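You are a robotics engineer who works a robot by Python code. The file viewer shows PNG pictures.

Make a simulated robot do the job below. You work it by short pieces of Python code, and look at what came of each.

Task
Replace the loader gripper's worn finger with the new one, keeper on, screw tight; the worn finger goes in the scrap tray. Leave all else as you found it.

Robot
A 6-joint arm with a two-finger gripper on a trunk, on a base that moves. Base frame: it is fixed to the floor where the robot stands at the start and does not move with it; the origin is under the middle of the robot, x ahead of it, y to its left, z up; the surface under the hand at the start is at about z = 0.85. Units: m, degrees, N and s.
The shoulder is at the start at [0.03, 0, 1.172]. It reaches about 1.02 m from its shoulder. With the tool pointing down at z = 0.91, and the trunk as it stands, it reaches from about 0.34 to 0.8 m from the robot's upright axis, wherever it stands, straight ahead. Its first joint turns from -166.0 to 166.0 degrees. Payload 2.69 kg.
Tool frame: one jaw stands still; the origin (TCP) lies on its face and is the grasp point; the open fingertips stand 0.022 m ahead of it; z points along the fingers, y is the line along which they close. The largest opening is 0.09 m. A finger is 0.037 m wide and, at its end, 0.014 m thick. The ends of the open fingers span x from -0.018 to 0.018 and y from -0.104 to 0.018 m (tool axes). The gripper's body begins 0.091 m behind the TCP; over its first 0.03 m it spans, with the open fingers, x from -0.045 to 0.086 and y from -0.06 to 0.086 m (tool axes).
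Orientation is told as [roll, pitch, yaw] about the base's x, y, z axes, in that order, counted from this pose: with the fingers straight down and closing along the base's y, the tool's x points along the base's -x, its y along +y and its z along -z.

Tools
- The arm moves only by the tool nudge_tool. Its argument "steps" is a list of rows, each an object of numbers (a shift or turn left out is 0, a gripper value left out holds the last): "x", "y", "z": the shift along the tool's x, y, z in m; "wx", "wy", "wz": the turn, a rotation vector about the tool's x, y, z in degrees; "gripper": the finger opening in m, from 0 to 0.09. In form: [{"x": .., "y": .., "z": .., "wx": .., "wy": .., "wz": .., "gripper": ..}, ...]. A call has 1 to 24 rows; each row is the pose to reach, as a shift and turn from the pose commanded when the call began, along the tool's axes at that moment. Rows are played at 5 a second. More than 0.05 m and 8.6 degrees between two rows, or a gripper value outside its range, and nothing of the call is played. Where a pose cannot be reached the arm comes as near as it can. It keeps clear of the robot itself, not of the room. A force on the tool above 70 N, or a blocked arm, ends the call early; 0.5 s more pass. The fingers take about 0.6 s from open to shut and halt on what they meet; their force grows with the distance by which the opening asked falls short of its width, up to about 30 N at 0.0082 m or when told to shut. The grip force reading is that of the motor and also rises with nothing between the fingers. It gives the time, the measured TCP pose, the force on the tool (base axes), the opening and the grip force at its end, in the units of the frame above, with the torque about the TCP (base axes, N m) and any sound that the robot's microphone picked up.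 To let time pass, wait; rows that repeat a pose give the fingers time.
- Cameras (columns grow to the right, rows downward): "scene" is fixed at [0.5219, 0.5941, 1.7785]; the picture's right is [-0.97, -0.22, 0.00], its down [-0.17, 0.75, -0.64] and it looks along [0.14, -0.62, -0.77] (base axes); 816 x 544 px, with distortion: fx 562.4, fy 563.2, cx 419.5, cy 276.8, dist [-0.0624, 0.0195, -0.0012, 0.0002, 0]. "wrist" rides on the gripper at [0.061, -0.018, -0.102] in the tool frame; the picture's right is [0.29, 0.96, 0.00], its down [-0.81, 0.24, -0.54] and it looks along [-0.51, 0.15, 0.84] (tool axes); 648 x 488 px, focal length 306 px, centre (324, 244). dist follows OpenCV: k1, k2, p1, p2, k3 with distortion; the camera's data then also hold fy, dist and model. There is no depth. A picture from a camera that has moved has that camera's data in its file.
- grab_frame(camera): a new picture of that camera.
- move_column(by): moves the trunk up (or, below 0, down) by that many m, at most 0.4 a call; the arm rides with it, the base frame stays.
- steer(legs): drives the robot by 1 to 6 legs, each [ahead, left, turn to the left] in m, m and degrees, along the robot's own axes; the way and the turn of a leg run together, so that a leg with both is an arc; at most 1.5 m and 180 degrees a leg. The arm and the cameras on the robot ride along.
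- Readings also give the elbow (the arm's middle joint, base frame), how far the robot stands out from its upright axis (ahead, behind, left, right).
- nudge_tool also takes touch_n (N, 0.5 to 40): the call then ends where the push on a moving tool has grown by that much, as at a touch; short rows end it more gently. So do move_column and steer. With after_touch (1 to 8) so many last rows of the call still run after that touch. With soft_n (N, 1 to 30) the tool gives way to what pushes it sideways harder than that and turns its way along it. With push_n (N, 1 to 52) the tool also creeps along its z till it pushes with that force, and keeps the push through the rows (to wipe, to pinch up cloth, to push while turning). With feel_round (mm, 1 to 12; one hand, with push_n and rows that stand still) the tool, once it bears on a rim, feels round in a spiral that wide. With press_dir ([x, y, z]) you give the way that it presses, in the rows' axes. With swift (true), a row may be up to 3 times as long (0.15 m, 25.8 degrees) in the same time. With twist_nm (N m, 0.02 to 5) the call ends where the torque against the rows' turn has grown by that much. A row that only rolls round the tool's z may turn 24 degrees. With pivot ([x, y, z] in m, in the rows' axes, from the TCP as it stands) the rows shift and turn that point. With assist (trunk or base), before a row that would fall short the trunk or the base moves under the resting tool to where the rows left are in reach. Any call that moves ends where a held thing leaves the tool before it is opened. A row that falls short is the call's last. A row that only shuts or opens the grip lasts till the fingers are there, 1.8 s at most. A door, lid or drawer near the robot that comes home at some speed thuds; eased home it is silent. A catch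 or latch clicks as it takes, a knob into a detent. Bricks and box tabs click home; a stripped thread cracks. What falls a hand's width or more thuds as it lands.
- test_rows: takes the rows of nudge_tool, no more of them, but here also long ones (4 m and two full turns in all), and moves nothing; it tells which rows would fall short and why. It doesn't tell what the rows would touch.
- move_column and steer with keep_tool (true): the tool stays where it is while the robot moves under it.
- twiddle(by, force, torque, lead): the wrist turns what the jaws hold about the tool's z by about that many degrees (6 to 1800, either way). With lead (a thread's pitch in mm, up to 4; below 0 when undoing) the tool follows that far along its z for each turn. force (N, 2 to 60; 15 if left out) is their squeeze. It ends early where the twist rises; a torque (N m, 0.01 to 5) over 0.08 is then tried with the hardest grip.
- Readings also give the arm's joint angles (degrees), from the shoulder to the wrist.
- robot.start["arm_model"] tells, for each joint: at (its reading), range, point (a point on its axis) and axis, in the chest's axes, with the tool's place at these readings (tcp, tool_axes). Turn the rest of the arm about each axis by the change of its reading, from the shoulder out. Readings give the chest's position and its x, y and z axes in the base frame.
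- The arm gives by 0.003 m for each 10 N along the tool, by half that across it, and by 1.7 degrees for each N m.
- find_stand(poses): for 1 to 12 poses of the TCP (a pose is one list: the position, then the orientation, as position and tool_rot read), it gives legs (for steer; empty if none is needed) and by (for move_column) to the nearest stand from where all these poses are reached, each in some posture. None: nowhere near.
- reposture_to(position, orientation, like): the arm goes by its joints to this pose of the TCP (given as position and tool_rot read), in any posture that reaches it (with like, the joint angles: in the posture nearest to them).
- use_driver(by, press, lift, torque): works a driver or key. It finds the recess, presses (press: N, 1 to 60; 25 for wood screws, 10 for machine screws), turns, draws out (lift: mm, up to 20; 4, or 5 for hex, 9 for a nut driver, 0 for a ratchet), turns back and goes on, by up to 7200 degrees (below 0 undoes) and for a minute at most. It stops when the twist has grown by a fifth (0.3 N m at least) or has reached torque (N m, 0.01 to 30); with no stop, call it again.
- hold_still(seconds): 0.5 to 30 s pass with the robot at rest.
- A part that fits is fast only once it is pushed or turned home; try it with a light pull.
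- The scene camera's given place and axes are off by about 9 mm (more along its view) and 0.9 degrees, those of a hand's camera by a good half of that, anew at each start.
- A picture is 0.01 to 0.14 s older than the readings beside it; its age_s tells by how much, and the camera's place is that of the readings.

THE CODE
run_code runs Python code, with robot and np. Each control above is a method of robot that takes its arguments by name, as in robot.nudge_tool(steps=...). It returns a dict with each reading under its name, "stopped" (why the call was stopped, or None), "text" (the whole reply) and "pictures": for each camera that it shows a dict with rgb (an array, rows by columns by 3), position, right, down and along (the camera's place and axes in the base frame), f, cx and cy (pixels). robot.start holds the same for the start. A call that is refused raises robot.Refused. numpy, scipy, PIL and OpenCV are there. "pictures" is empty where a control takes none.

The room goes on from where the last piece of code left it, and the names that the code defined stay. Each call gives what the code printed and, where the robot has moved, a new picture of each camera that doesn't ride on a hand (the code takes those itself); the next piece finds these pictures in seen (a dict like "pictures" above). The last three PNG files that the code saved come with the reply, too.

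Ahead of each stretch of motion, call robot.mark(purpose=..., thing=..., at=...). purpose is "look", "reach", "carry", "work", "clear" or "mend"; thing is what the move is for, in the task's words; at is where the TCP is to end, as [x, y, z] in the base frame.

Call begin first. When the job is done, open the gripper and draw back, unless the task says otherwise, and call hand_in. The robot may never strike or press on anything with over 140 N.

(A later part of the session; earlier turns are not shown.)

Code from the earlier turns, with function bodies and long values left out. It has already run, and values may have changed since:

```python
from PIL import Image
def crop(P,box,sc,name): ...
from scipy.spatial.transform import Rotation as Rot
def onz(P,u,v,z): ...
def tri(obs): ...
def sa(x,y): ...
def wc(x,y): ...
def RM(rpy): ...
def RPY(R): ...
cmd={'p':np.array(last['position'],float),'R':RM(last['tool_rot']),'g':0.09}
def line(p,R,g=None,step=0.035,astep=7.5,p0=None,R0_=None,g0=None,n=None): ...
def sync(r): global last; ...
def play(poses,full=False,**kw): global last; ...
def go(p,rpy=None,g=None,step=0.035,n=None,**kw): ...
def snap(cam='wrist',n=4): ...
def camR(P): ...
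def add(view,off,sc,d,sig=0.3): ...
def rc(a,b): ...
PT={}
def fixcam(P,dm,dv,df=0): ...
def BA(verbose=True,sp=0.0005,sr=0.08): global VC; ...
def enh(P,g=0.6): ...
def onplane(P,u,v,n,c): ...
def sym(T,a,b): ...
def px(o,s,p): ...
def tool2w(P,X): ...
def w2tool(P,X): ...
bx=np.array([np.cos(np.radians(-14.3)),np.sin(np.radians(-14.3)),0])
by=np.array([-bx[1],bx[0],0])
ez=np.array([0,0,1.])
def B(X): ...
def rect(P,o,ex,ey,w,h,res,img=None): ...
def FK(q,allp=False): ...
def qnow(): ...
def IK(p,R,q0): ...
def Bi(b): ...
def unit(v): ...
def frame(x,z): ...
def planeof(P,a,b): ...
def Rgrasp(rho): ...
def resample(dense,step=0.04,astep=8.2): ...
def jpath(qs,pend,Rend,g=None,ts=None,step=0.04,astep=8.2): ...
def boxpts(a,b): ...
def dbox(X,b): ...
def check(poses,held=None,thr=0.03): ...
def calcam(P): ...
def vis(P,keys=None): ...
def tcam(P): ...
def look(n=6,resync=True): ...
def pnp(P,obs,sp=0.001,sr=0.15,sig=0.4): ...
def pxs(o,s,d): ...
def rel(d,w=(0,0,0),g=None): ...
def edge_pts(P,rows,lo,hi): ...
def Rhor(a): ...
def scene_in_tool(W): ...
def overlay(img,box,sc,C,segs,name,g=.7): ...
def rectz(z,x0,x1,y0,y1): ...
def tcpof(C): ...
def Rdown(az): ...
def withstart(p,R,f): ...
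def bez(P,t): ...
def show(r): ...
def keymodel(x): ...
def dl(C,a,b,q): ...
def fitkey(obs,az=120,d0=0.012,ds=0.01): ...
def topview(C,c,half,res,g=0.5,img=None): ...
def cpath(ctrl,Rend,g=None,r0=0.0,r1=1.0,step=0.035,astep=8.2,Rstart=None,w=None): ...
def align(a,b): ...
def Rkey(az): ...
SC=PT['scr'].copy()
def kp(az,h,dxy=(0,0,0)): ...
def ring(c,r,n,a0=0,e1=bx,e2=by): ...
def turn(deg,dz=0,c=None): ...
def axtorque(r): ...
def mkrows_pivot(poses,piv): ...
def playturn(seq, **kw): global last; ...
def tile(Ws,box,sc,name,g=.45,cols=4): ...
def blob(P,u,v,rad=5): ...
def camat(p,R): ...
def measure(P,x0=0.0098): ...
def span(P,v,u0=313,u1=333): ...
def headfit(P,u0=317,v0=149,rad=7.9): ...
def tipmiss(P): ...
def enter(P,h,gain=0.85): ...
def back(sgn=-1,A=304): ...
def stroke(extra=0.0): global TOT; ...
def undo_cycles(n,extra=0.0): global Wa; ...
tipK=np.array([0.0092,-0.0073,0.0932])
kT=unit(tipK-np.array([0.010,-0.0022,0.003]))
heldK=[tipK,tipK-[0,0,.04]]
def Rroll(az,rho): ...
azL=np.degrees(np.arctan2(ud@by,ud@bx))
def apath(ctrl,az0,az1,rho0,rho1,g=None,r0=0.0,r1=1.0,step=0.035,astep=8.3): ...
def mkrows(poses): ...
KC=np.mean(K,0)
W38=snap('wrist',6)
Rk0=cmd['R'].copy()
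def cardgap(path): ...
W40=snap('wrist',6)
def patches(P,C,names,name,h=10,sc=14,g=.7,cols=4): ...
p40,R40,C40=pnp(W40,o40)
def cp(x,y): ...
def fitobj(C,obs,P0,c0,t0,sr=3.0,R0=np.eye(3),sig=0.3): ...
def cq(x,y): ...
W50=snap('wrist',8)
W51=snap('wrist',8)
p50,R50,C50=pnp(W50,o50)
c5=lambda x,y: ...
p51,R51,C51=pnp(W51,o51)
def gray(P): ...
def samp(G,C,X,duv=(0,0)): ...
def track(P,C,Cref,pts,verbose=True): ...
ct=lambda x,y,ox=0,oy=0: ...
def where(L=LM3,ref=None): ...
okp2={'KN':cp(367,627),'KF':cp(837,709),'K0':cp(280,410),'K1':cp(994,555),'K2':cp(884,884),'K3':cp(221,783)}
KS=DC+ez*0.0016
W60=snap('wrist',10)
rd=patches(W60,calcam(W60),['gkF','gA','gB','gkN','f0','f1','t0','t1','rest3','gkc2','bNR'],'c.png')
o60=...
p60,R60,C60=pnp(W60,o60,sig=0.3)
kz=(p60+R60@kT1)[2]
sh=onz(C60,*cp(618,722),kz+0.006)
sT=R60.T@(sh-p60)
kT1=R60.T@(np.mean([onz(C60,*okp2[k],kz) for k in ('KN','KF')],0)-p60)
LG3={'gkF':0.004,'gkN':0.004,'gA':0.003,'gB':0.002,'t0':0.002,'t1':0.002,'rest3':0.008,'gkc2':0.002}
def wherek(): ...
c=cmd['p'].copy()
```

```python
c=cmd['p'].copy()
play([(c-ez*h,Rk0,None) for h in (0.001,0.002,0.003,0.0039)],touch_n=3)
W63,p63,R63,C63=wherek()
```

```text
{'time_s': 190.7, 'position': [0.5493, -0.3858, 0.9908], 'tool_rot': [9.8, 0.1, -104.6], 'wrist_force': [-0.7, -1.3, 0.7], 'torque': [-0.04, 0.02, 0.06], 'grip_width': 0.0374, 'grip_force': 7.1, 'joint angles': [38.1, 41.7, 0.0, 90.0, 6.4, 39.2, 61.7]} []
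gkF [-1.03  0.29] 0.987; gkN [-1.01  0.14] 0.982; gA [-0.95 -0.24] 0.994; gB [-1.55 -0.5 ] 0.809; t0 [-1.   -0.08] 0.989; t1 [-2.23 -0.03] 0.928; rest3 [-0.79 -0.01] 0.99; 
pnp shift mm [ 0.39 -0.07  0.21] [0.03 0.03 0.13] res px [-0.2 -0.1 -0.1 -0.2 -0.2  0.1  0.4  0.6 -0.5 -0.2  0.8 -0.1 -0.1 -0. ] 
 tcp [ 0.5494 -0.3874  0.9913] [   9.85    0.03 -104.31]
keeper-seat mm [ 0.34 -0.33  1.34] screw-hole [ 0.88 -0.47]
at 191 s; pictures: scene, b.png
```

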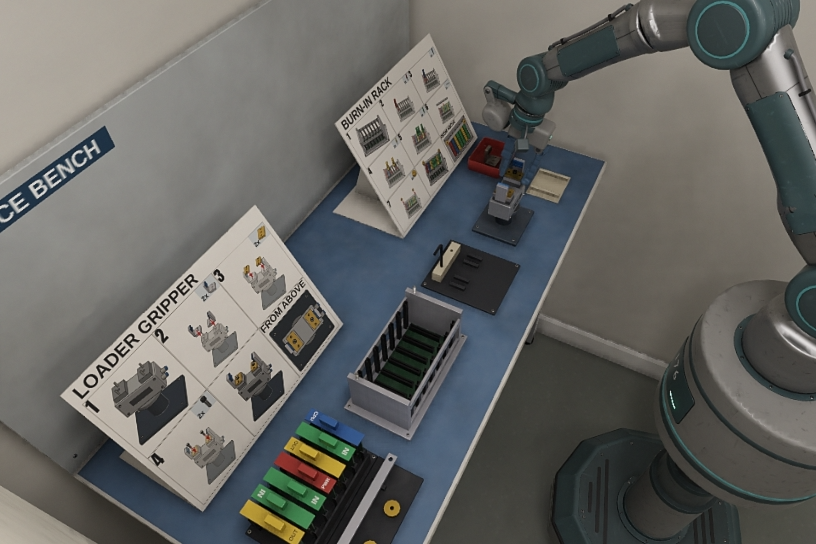

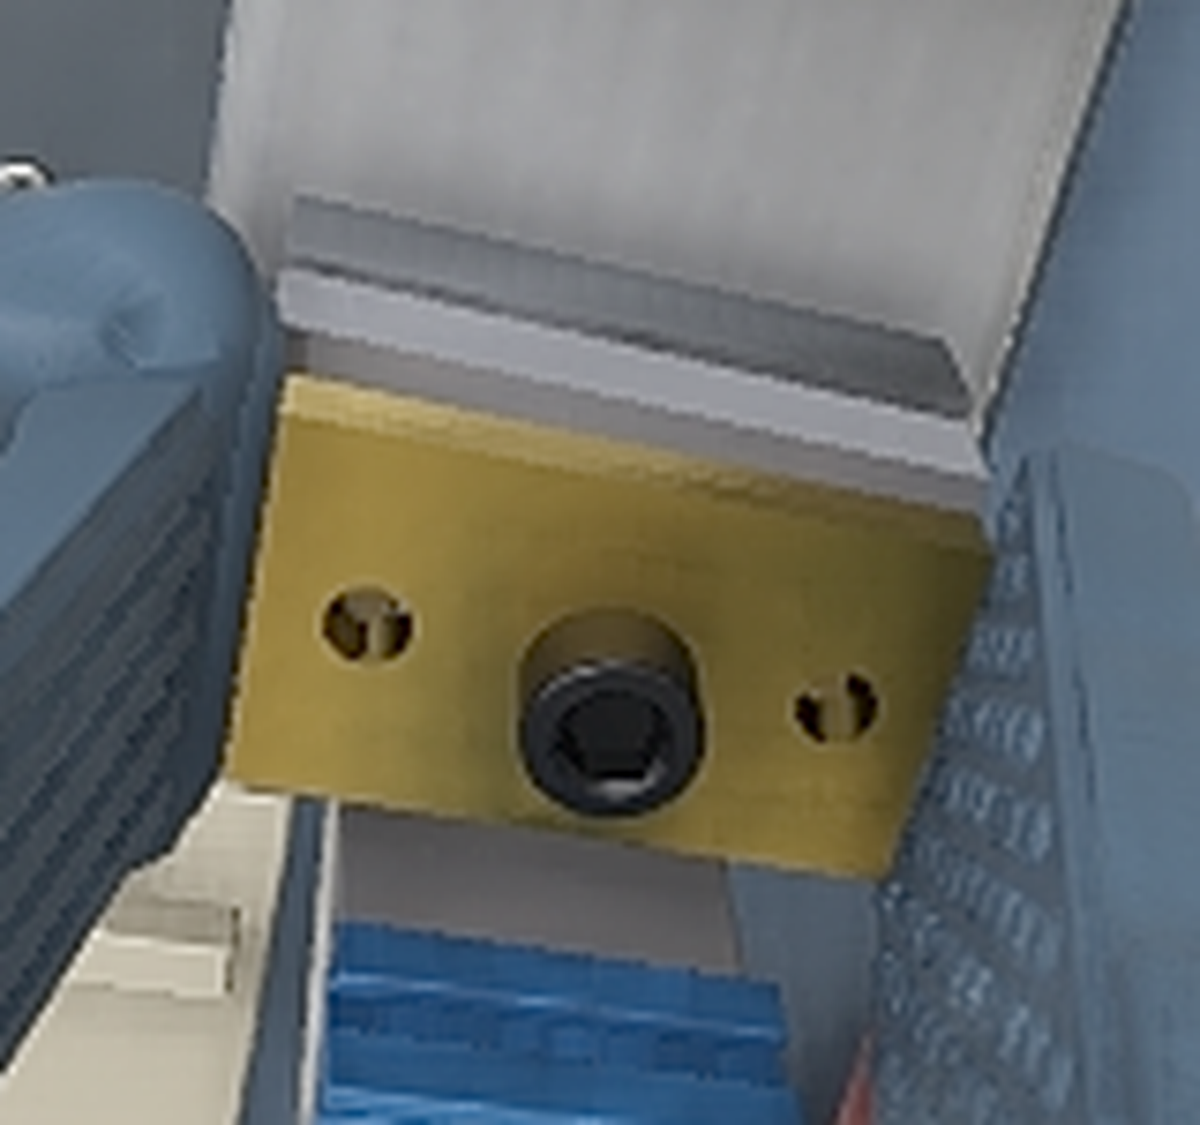

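```python
c=cmd['p']-bx*0.0003
play([(c-ez*h,Rk0,None) for h in (0.0008,0.0016)],touch_n=3)
W64,p64,R64,C64=wherek()
tile([W38['rgb'],W64['rgb']],(220,150,345,255),5,'a.png',g=.7,cols=2)
```

```text
{'time_s': 191.6, 'position': [0.549, -0.3857, 0.9907], 'tool_rot': [9.8, 0.1, -104.5], 'wrist_force': [0.7, -2.3, -0.8], 'torque': [-0.06, -0.02, 0.03], 'grip_width': 0.0374, 'grip_force': 6.8, 'joint angles': [38.1, 41.6, 0.0, 90.2, 6.4, 39.0, 61.6]} ["stopped in row 2: the force on the tool changed by as much as was asked; the commanded pose now lies on the row's line, as far along as the tool got"]
gkF [-0.98  0.26] 0.982; gkN [-1.07  0.04] 0.975; gA [-1.08 -0.21] 0.992; gB [-1.13 -0.69] 0.785; t0 [-1.17  0.08] 0.993; t1 [-2.68  0.02] 0.893; rest3 [-0.85  0.05] 0.99; 
pnp shift mm [ 0.5  -0.12  0.1 ] [0.03 0.08 0.16] res px [-0.1 -0.2 -0.1 -0.2 -0.1 -0.1 -0.   0.8 -0.6 -0.3  1.1 -0.  -0.  -0.1] 
 tcp [ 0.5492 -0.3874  0.9912] [   9.83   -0.03 -104.26]
keeper-seat mm [ 0.16 -0.32  1.18] screw-hole [ 0.7  -0.46]
at 192 s; pictures: scene, b.png, a.png
```

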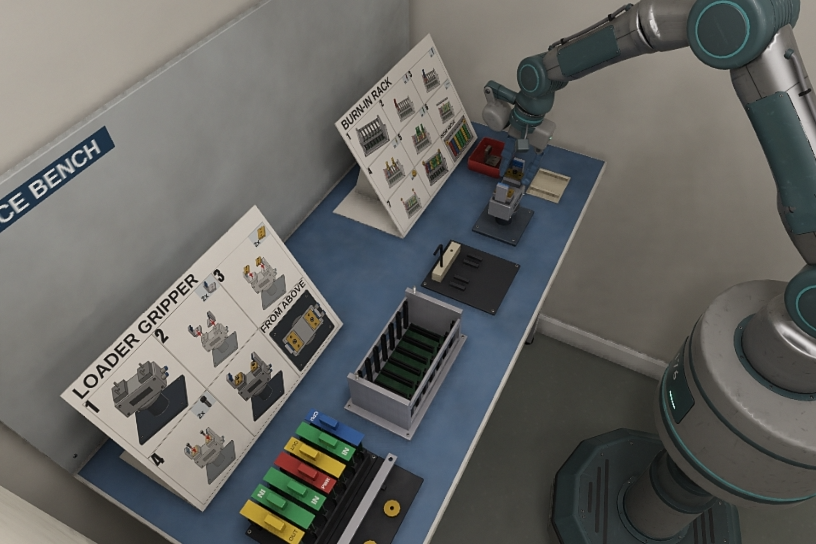

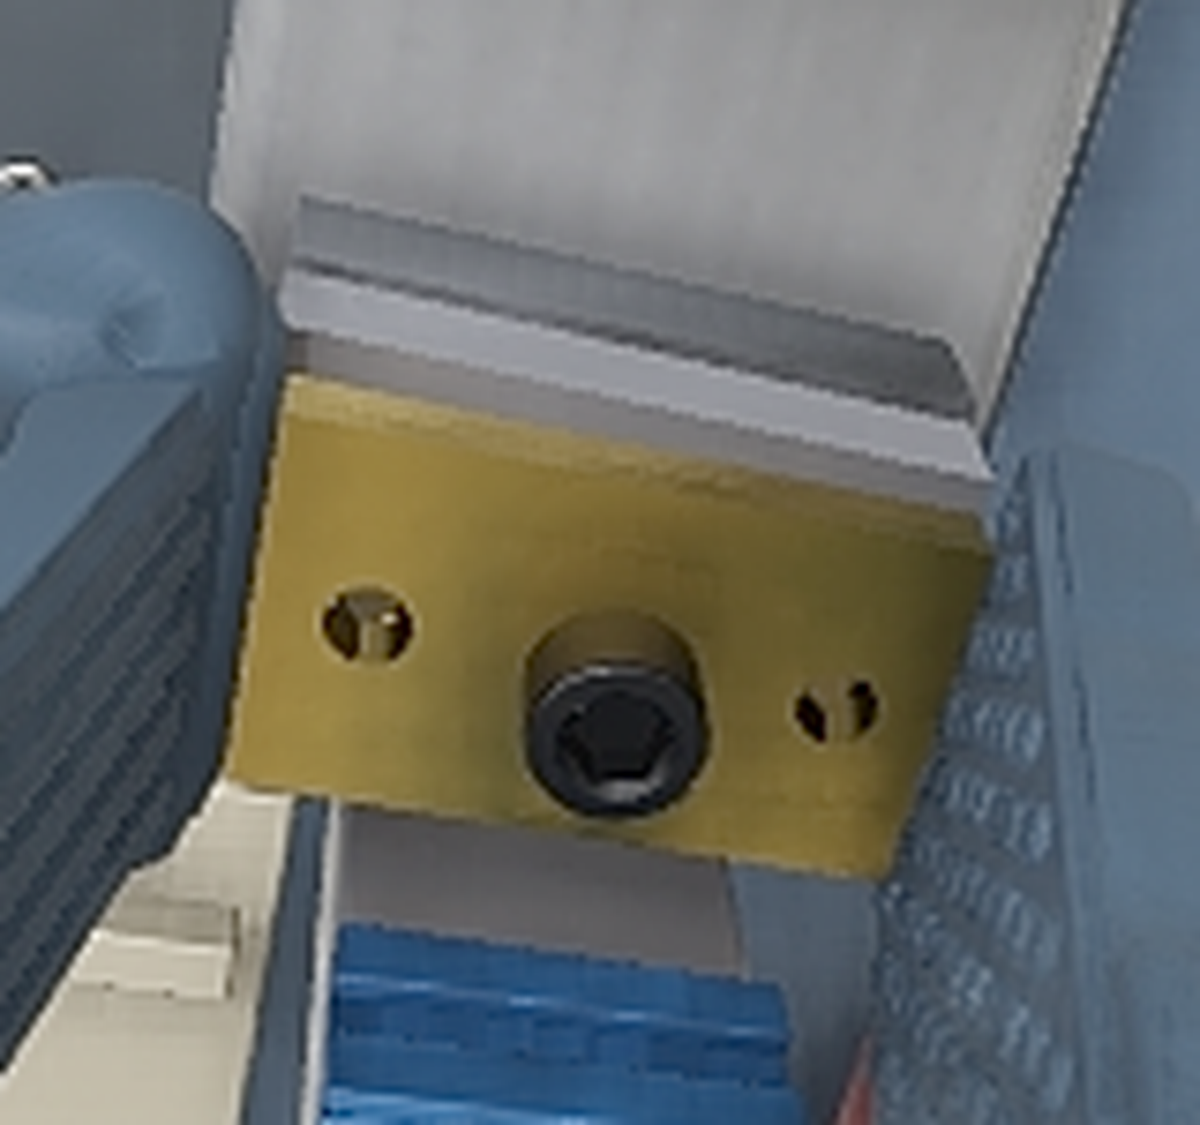

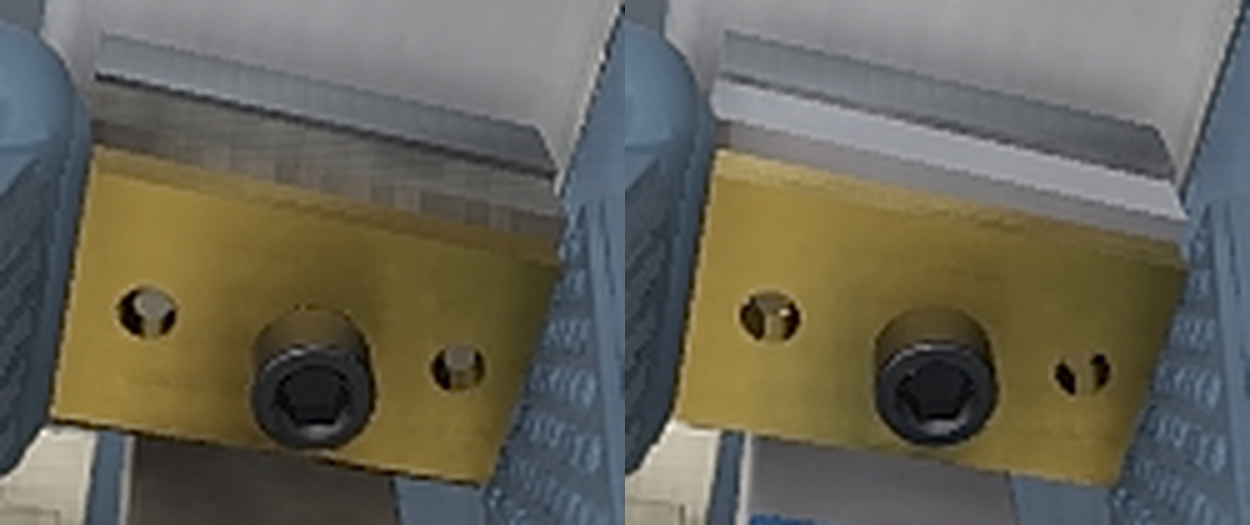

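```python
cmd['p']=p64.copy(); cmd['R']=Rk0
robot.mark(purpose='clear',thing='keeper',at=[float(v) for v in p64+ez*0.04+bx*0.003])
play([(p64-by*0.0002,Rk0,0.046)])
W65,p65,R65,C65=wherek()
tile([W38['rgb'],W65['rgb']],(220,150,345,255),5,'a.png',g=.7,cols=2)
```

```text
{'time_s': 192.2, 'position': [0.5491, -0.3838, 0.991], 'tool_rot': [9.8, 0.1, -104.5], 'wrist_force': [-0.5, 0.1, 0.2], 'torque': [0.01, -0.01, -0.01], 'grip_width': 0.0456, 'grip_force': 0.0, 'joint angles': [38.0, 41.6, 0.0, 90.2, 6.3, 39.2, 61.8]} []
gkF [-2.13  2.69] 0.98; gkN [-2.49  2.64] 0.966; gA [-2.33  2.35] 0.995; gB [-2.31  1.31] 0.775; t0 [-2.34  2.34] 0.991; t1 [-3.06  2.29] 0.95; rest3 [-1.05  0.71] 0.988; 
pnp shift mm [ 0.92  0.62 -0.39] [0.01 0.05 0.1 ] res px [-0.2 -0.3 -0.  -0.3 -0.2 -0.1  0.1  1.  -0.3 -0.2  0.7 -0.1 -0.   0. ] 
 tcp [ 0.55   -0.3857  0.9917] [   9.81   -0.03 -104.26]
keeper-seat mm [0.51 1.46 1.68] screw-hole [1.05 1.32]
at 192 s; pictures: scene, b.png, a.png
```

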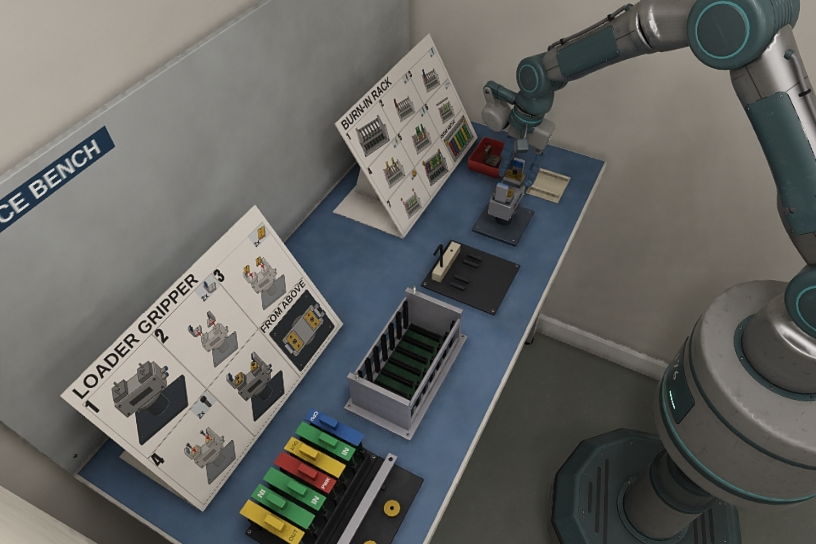

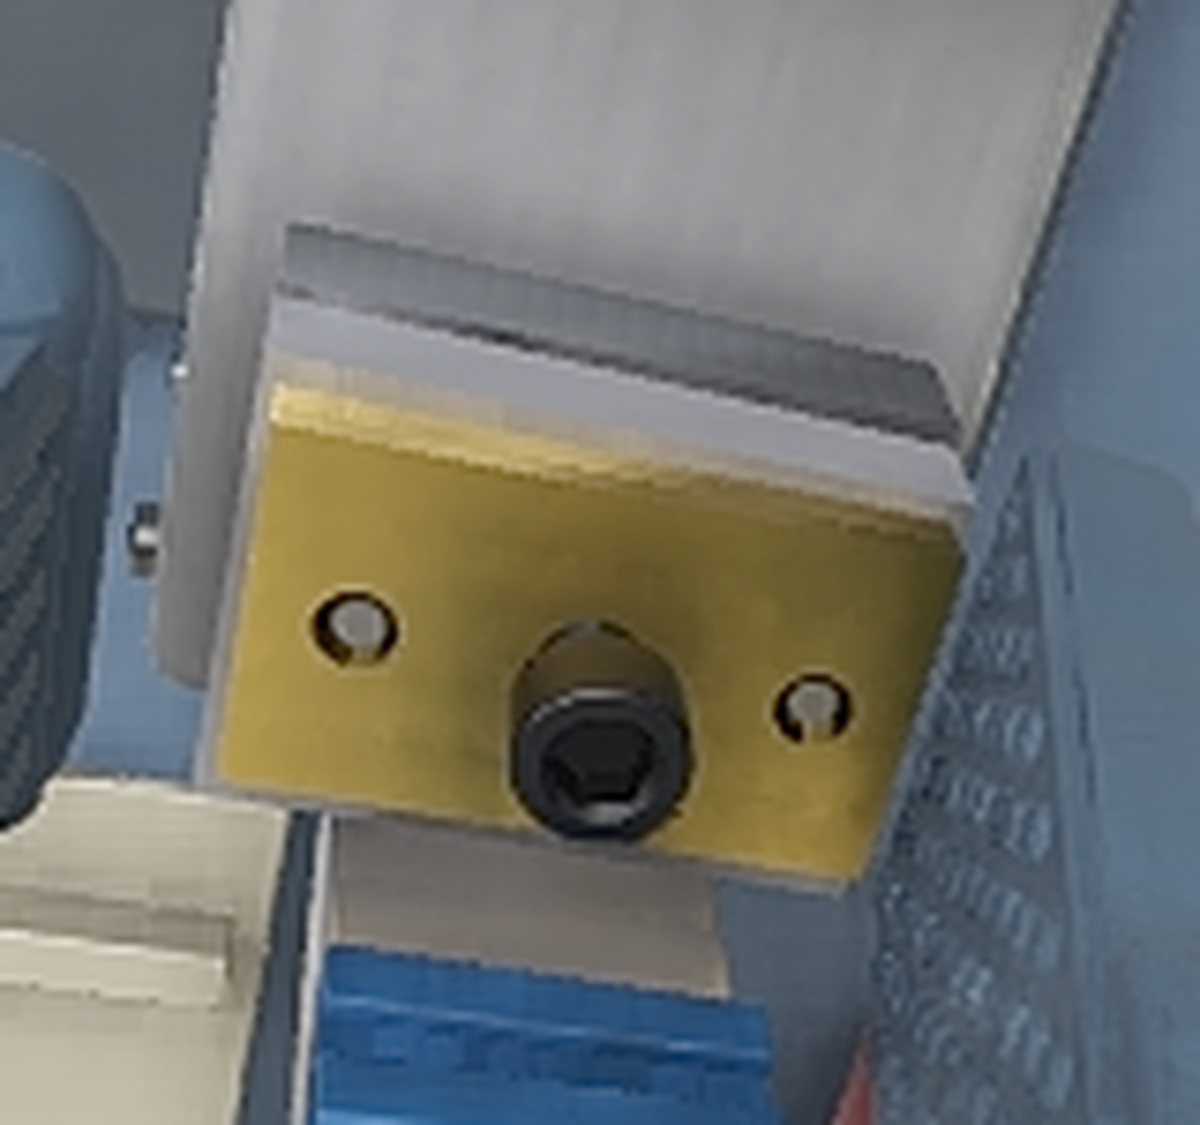

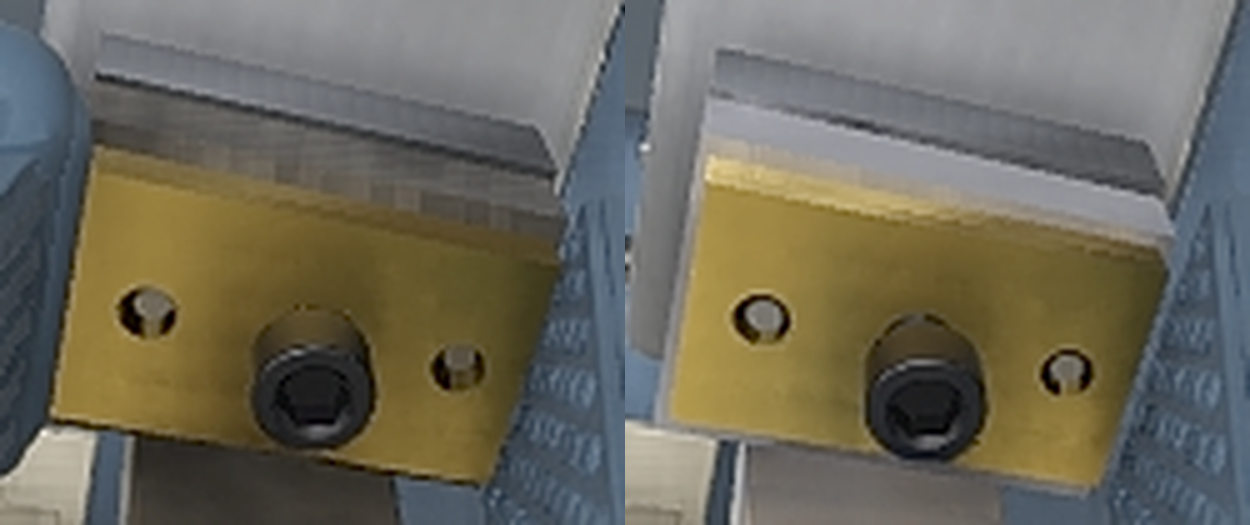

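```python
print('kT',kT,'tipK',tipK,'heldK',heldK,'SC',B(SC))
```

```text
kT [-0.0089 -0.0564  0.9984] tipK [ 0.0092 -0.0073  0.0932] heldK [array([ 0.0092, -0.0073,  0.0932]), array([ 0.0092, -0.0073,  0.0532])] SC [ 0.6112 -0.2404  0.9795]
at 192 s; pictures: none, as the robot has not moved
```

```python
crop(enh(W51['rgb'],.6),(70,280,230,488),5,'a.png')
crop(enh(W40['rgb'],.6),(280,0,440,140),7,'b.png')
ims=[np.array(topview(C65,np.array([*PT['fC'][:2],0.9838]),0.007,0.00003)),np.array(topview(C64,np.array([*PT['fC'][:2],0.9838]),0.007,0.00003))]
k=np.array(Image.fromarray(enh(W50['rgb'],.6)).crop((480,235,570,325)).resize((466,466),Image.LANCZOS))
Image.fromarray(np.hstack(ims+[k])).save('c.png')
```

```text
at 192 s; pictures: a.png, b.png, c.png
```

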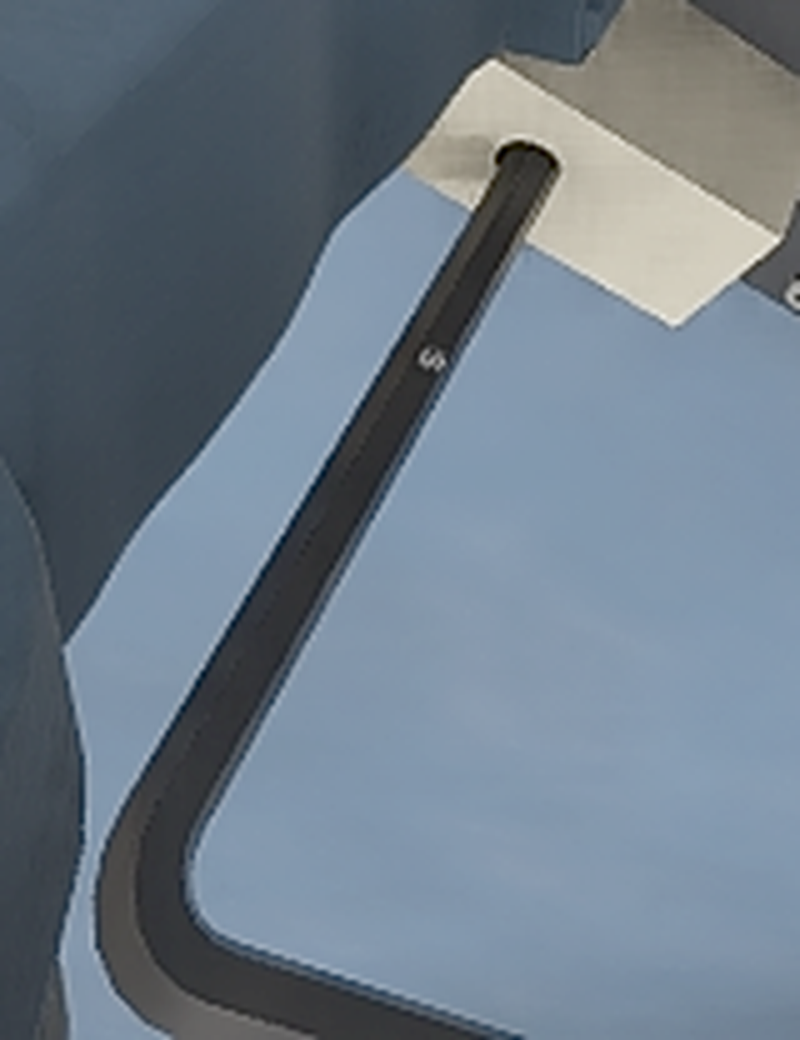

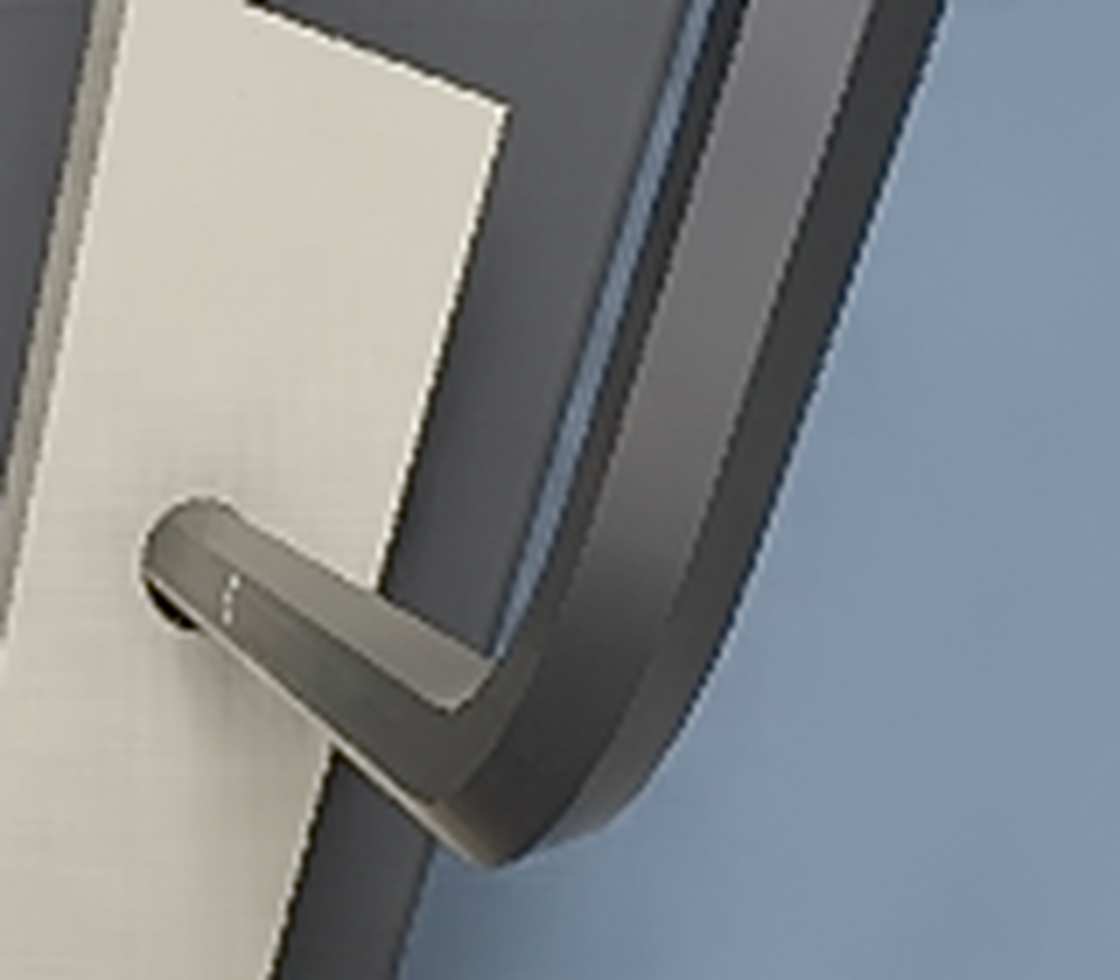

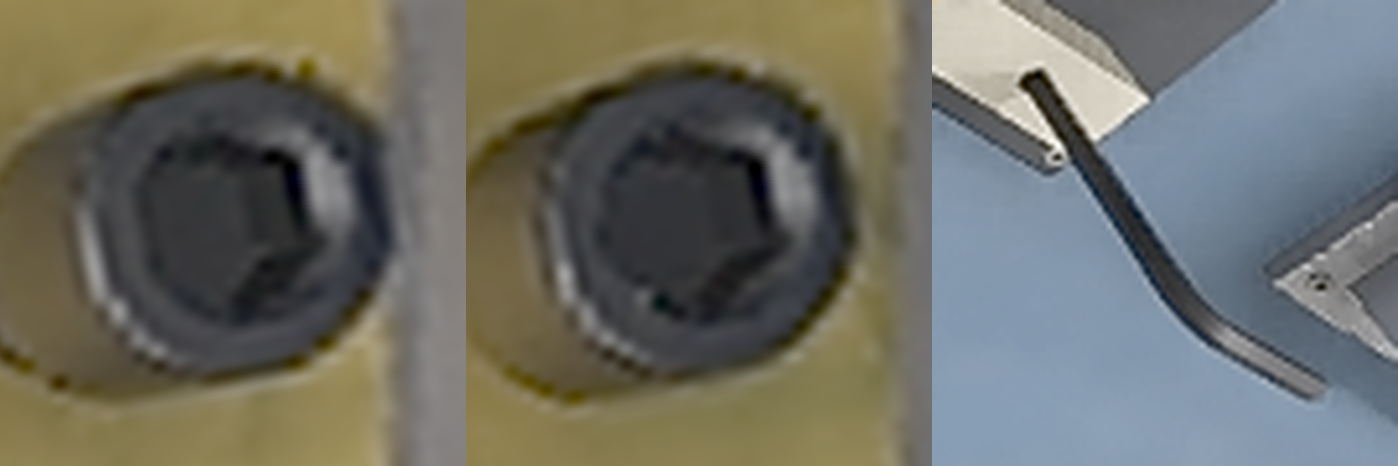

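```python
a5=lambda x,y:np.array([70+x/5,280+y/5]); a4=lambda x,y:np.array([280+x/7,y/7]); a0=lambda x,y:np.array([480+(x-932)/5.178,235+y/5.178])
xk=fitkey([(C51,'long',a5(497,230),.4),(C51,'long',a5(341,500),.4),(C51,'long',a5(200,750),.4),(C40,'long',a4(334,647),.5),(C40,'short',a4(799,100),.5),(C40,'short',a4(686,450),.5),(C50,'long',a0(1040,90),.4),(C50,'long',a0(1143,245),.4),(C50,'short',a0(1270,360),.4),(C50,'end',a0(1322,392),.5)],az=90,d0=0.0195,ds=0.002)
kt,kb,ke=keymodel(xk)
xg=unit(kb-ke); zg=unit(kt-kb); Rg=frame(xg,zg); print(RPY(Rg),Rot.from_matrix(Rdown(270).T@Rg).as_rotvec(degrees=True))
```

```text
lean [0.6665 0.0967] off [0.0005 0.0006] depth 0.0184735651108268 az 91.93902722679121 [ 1.   1.2 -0.5  0.   0.   0.3  1.1  0.3 -1.8  1.  -1.2 -0.8  0.8 -1.3
 -0.7 -0.8] [array([0.6719, 0.0002, 0.8603]), array([0.6729, 0.0004, 0.9506]), array([0.6718, 0.0328, 0.9506])] sd [0.0063 0.0046 0.0003 0.0002 0.0004 0.013 ]
[ 0.6693  0.0741 77.6399] [-0.668   0.0854 -1.9394]
at 192 s; pictures: none, as the robot has not moved
```

```python
cmd['p']=p65.copy(); c=p65.copy()
bT=np.array([0.0105,-0.003,0.003])
pg=kb-Rg@bT; pre=pg+Rg[:,1]*0.0055+ez*0.002
robot.mark(purpose='reach',thing='hex key',at=[float(v) for v in pg])
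p1=c+ez*0.042+bx*0.002+by*0.004; pa=pre+ez*0.032
path=[(c+bx*0.0015+ez*0.004,Rk0,0.046),(c+bx*0.002+ez*0.02+by*0.002,Rk0,0.046),(p1,Rk0,0.046)]
mid=withstart(p1,Rk0,lambda:apath([p1,p1+ez*0.03,p1+ez*0.035+by*0.06+bx*0.02,pa+ez*0.08-by*0.05,pa+ez*0.04,pa],90+azL,272,10.2,0,g=0.018,r0=0.03,r1=0.9,step=0.035,astep=14))
path+=mid+[(pre+ez*0.016,Rg,0.018),(pre+ez*0.005,Rg,0.018),(pre,Rg,0.018)]
check(path[3:-3],thr=0.03); print(len(path),cardgap(path))
print(robot.test_rows(steps=mkrows(path))['text'])
for p,R,_ in path: print(B(p).round(3),RPY(R).round(0))
print([round(r['wz']) for r in mkrows(path)])
```

```text
14 rows; end q [ 14.  45.  83.  -0.  51. -92.] {('fix', 'loader'): (0.023, 0), ('fix', 'key'): (0.015, 13)}
20 0.15312424326209706
every row is in reach
[ 0.63  -0.238  0.996] [  10.    0. -105.]
[ 0.63  -0.236  1.012] [  10.    0. -105.]
[ 0.63  -0.234  1.034] [  10.    0. -105.]
[ 0.632 -0.229  1.045] [ 10.   0. -93.]
[ 0.634 -0.22   1.051] [  9.   0. -79.]
[ 0.637 -0.206  1.056] [  8.  -0. -65.]
[ 0.641 -0.187  1.059] [  7.   0. -51.]
[ 0.645 -0.166  1.06 ] [  6.   0. -38.]
[ 0.649 -0.141  1.06 ] [  6.   0. -24.]
[ 0.652 -0.116  1.058] [  5.   0. -10.]
[ 0.656 -0.091  1.055] [4. 0. 4.]
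[ 0.658 -0.067  1.05 ] [ 3.  0. 17.]
[ 0.661 -0.044  1.043] [ 3.  0. 31.]
[ 0.662 -0.025  1.034] [ 2.  0. 45.]
[ 0.663 -0.009  1.024] [ 1.  0. 58.]
[0.664 0.002 1.012] [ 0.  0. 72.]
[0.664 0.011 0.988] [ 0.  0. 78.]
[0.664 0.011 0.972] [ 1.  0. 78.]
[0.664 0.011 0.961] [ 1.  0. 78.]
[0.664 0.011 0.956] [ 1.  0. 78.]
[0, 0, 0, -12, -26, -39, -53, -66, -80, -94, -107, -121, -135, -149, -162, -176, -182, -181, -181, -181]
at 192 s; pictures: scene
```

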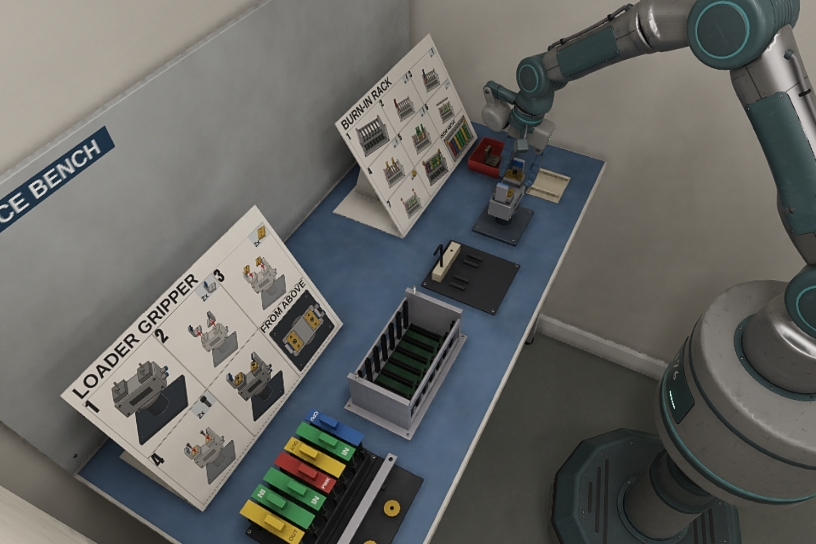

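```python
play(path,swift=True)
W66=snap('wrist',8)
Image.fromarray(enh(W66['rgb'],.6)).resize((1296,976),Image.LANCZOS).save('a.png')
crop(enh(W66['rgb'],.6),(220,80,400,340),4.5,'b.png')
rd=patches(W66,calcam(W66),['blk1','blk4','h1','blk2','blk3','kFL','kNL','kFR'],'c.png')
```

```text
{'time_s': 196.5, 'position': [0.6453, -0.1521, 0.955], 'tool_rot': [0.7, 0.0, 77.8], 'wrist_force': [0.7, -0.1, -0.3], 'torque': [-0.02, 0.03, 0.0], 'grip_width': 0.0175, 'grip_force': 0.0, 'joint angles': [14.0, 47.5, 0.0, 84.4, -0.1, 48.6, -91.8]} []
blk1 dot at [134 135]
blk4 dot at [415 145]
h1 dot at [702 141]
blk2 dot at [978 137]
blk3 dot at [145 424]
kFL dot at [425 426]
kNL dot at [701 418]
kFR dot at [974 421]
at 197 s; pictures: scene, a.png, b.png, c.png
```

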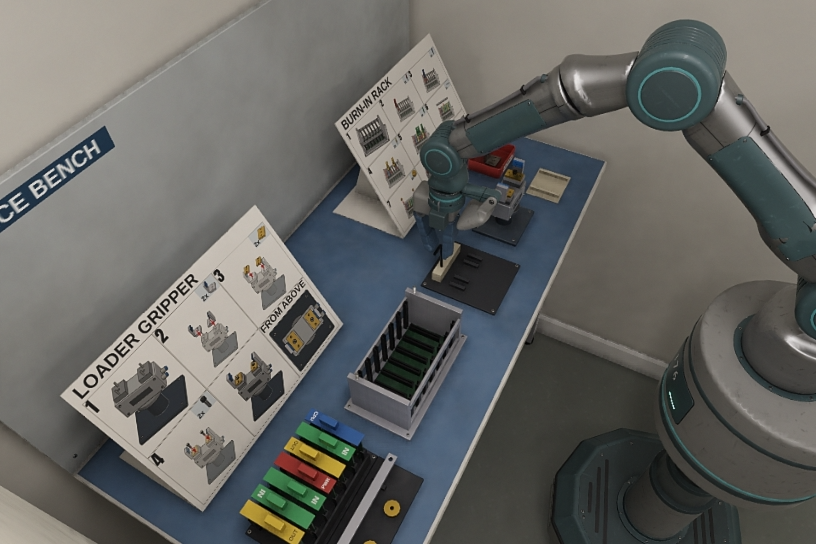

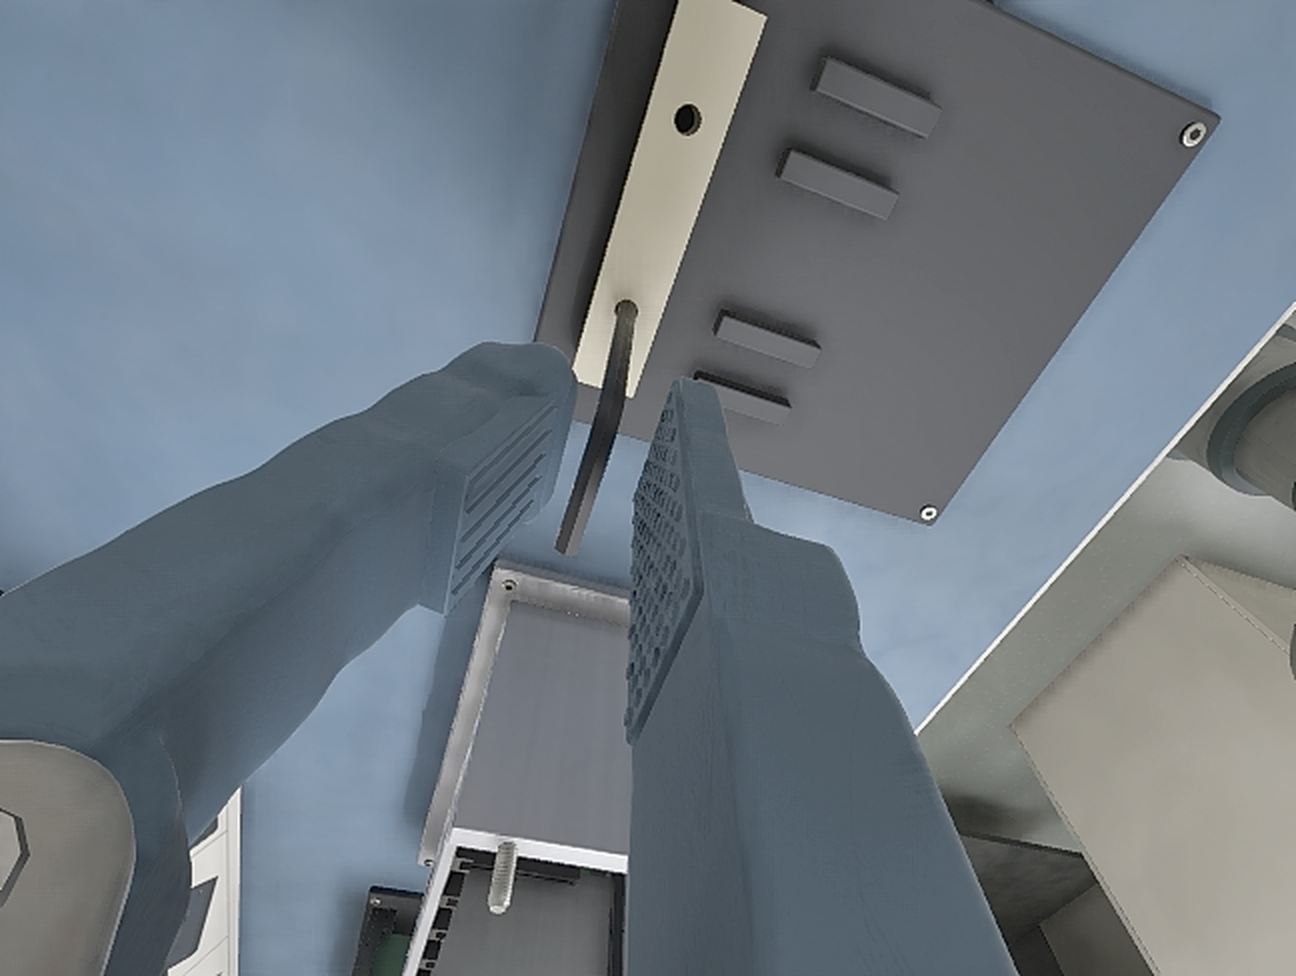

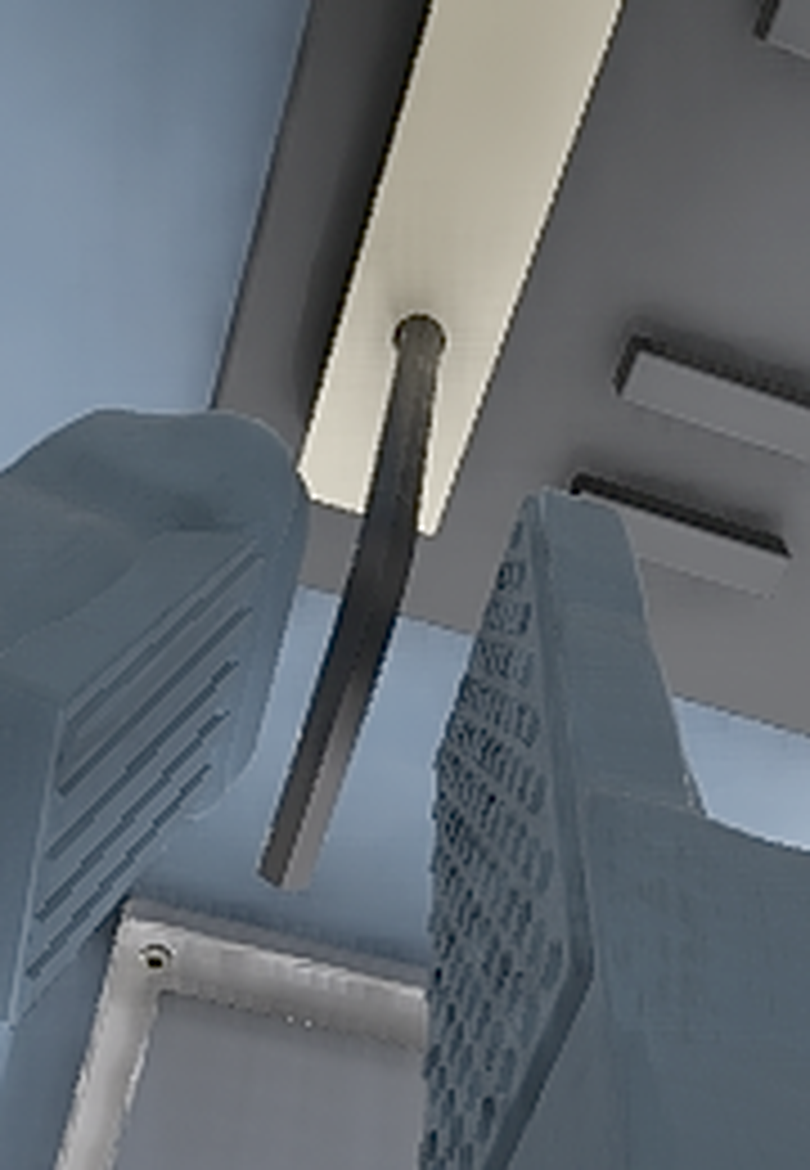

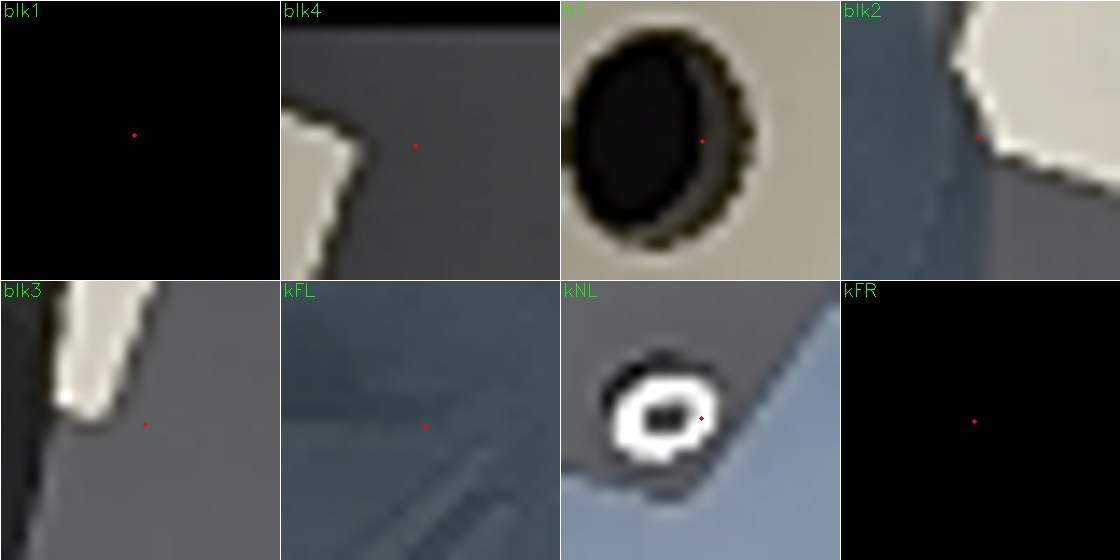

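```python
o66=rd({'blk4':(366,142),'h1':(661,138),'blk3':(106,428),'kNL':(665,418)}); o66['kNR']=(1194/2,134/2)
a6=lambda x,y:np.array([220+x/4.5,80+y/4.5]); o66['h2']=tuple(a6(419,338))
p66,R66,C66=pnp(W66,o66)
obsk=[(C51,'long',a5(497,230),.4),(C51,'long',a5(341,500),.4),(C51,'long',a5(200,750),.4),(C40,'long',a4(334,647),.5),(C40,'short',a4(799,100),.5),(C40,'short',a4(686,450),.5),(C50,'long',a0(1040,90),.4),(C50,'long',a0(1143,245),.4),(C50,'short',a0(1270,360),.4),(C50,'end',a0(1322,392),.5),(C66,'long',a6(410,420),.4),(C66,'short',a6(342,700),.4),(C66,'end',a6(284,876),.5)]
xk=fitkey(obsk,az=90,d0=0.0195,ds=0.002); kt,kb,ke=keymodel(xk)
print('bend in tool',R66.T@(kb-p66),'end',R66.T@(ke-p66),'tip',R66.T@(kt-p66))
d=kb-R66@np.array([0.0105,-0.0028,0.003])-p66; print(B(d)*1e3)
if np.linalg.norm(d)<0.009:
    cmd['p']=p66.copy()
    play([(p66+d*0.6,Rg,0.013),(p66+d,Rg,0.009),(p66+d,Rg,0.0)])
    W67=snap('wrist',8); crop(enh(W67['rgb'],.6),(220,80,400,340),4.5,'b.png')
```

```text
pnp shift mm [-1.13  0.23  0.2 ] [-0.06  0.16  0.06] res px [-0.  -0.  -0.3 -0.1  0.  -0.5  0.1 -0.2  0.2  0.2  0.2  0.6] 
 tcp [ 0.6441 -0.1539  0.956 ] [ 0.83  0.08 77.93]
lean [1.1402 0.5442] off [0.0001 0.0004] depth 0.019579942643965904 az 90.50937570406114 [ 0.3  0.8  0.   0.1  0.  -0.1  1.7  1.9 -1.7 -1.2 -1.4 -0.1  0.9 -1.6
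 -3.7 -1.5 -1.1  3.   3.  -1.5] [array([ 0.6713, -0.0002,  0.8592]), array([0.6731, 0.0007, 0.9495]), array([0.6728, 0.0332, 0.9492])] sd [0.0049 0.0045 0.0002 0.0002 0.0002 0.009 ]
bend in tool [ 0.0097 -0.0107  0.0064] end [-0.0228 -0.0117  0.0066] tip [ 0.0103 -0.0102  0.0967]
[ 7.8466  1.143  -3.4725]
{'time_s': 197.7, 'position': [0.6512, -0.1526, 0.9511], 'tool_rot': [1.0, 0.1, 77.8], 'wrist_force': [-1.2, -1.1, -0.3], 'torque': [0.01, 0.06, -0.03], 'grip_width': 0.0053, 'grip_force': 29.2, 'joint angles': [13.8, 48.9, 0.0, 82.1, 0.0, 49.7, -91.7]} []
at 198 s; pictures: scene, b.png
```

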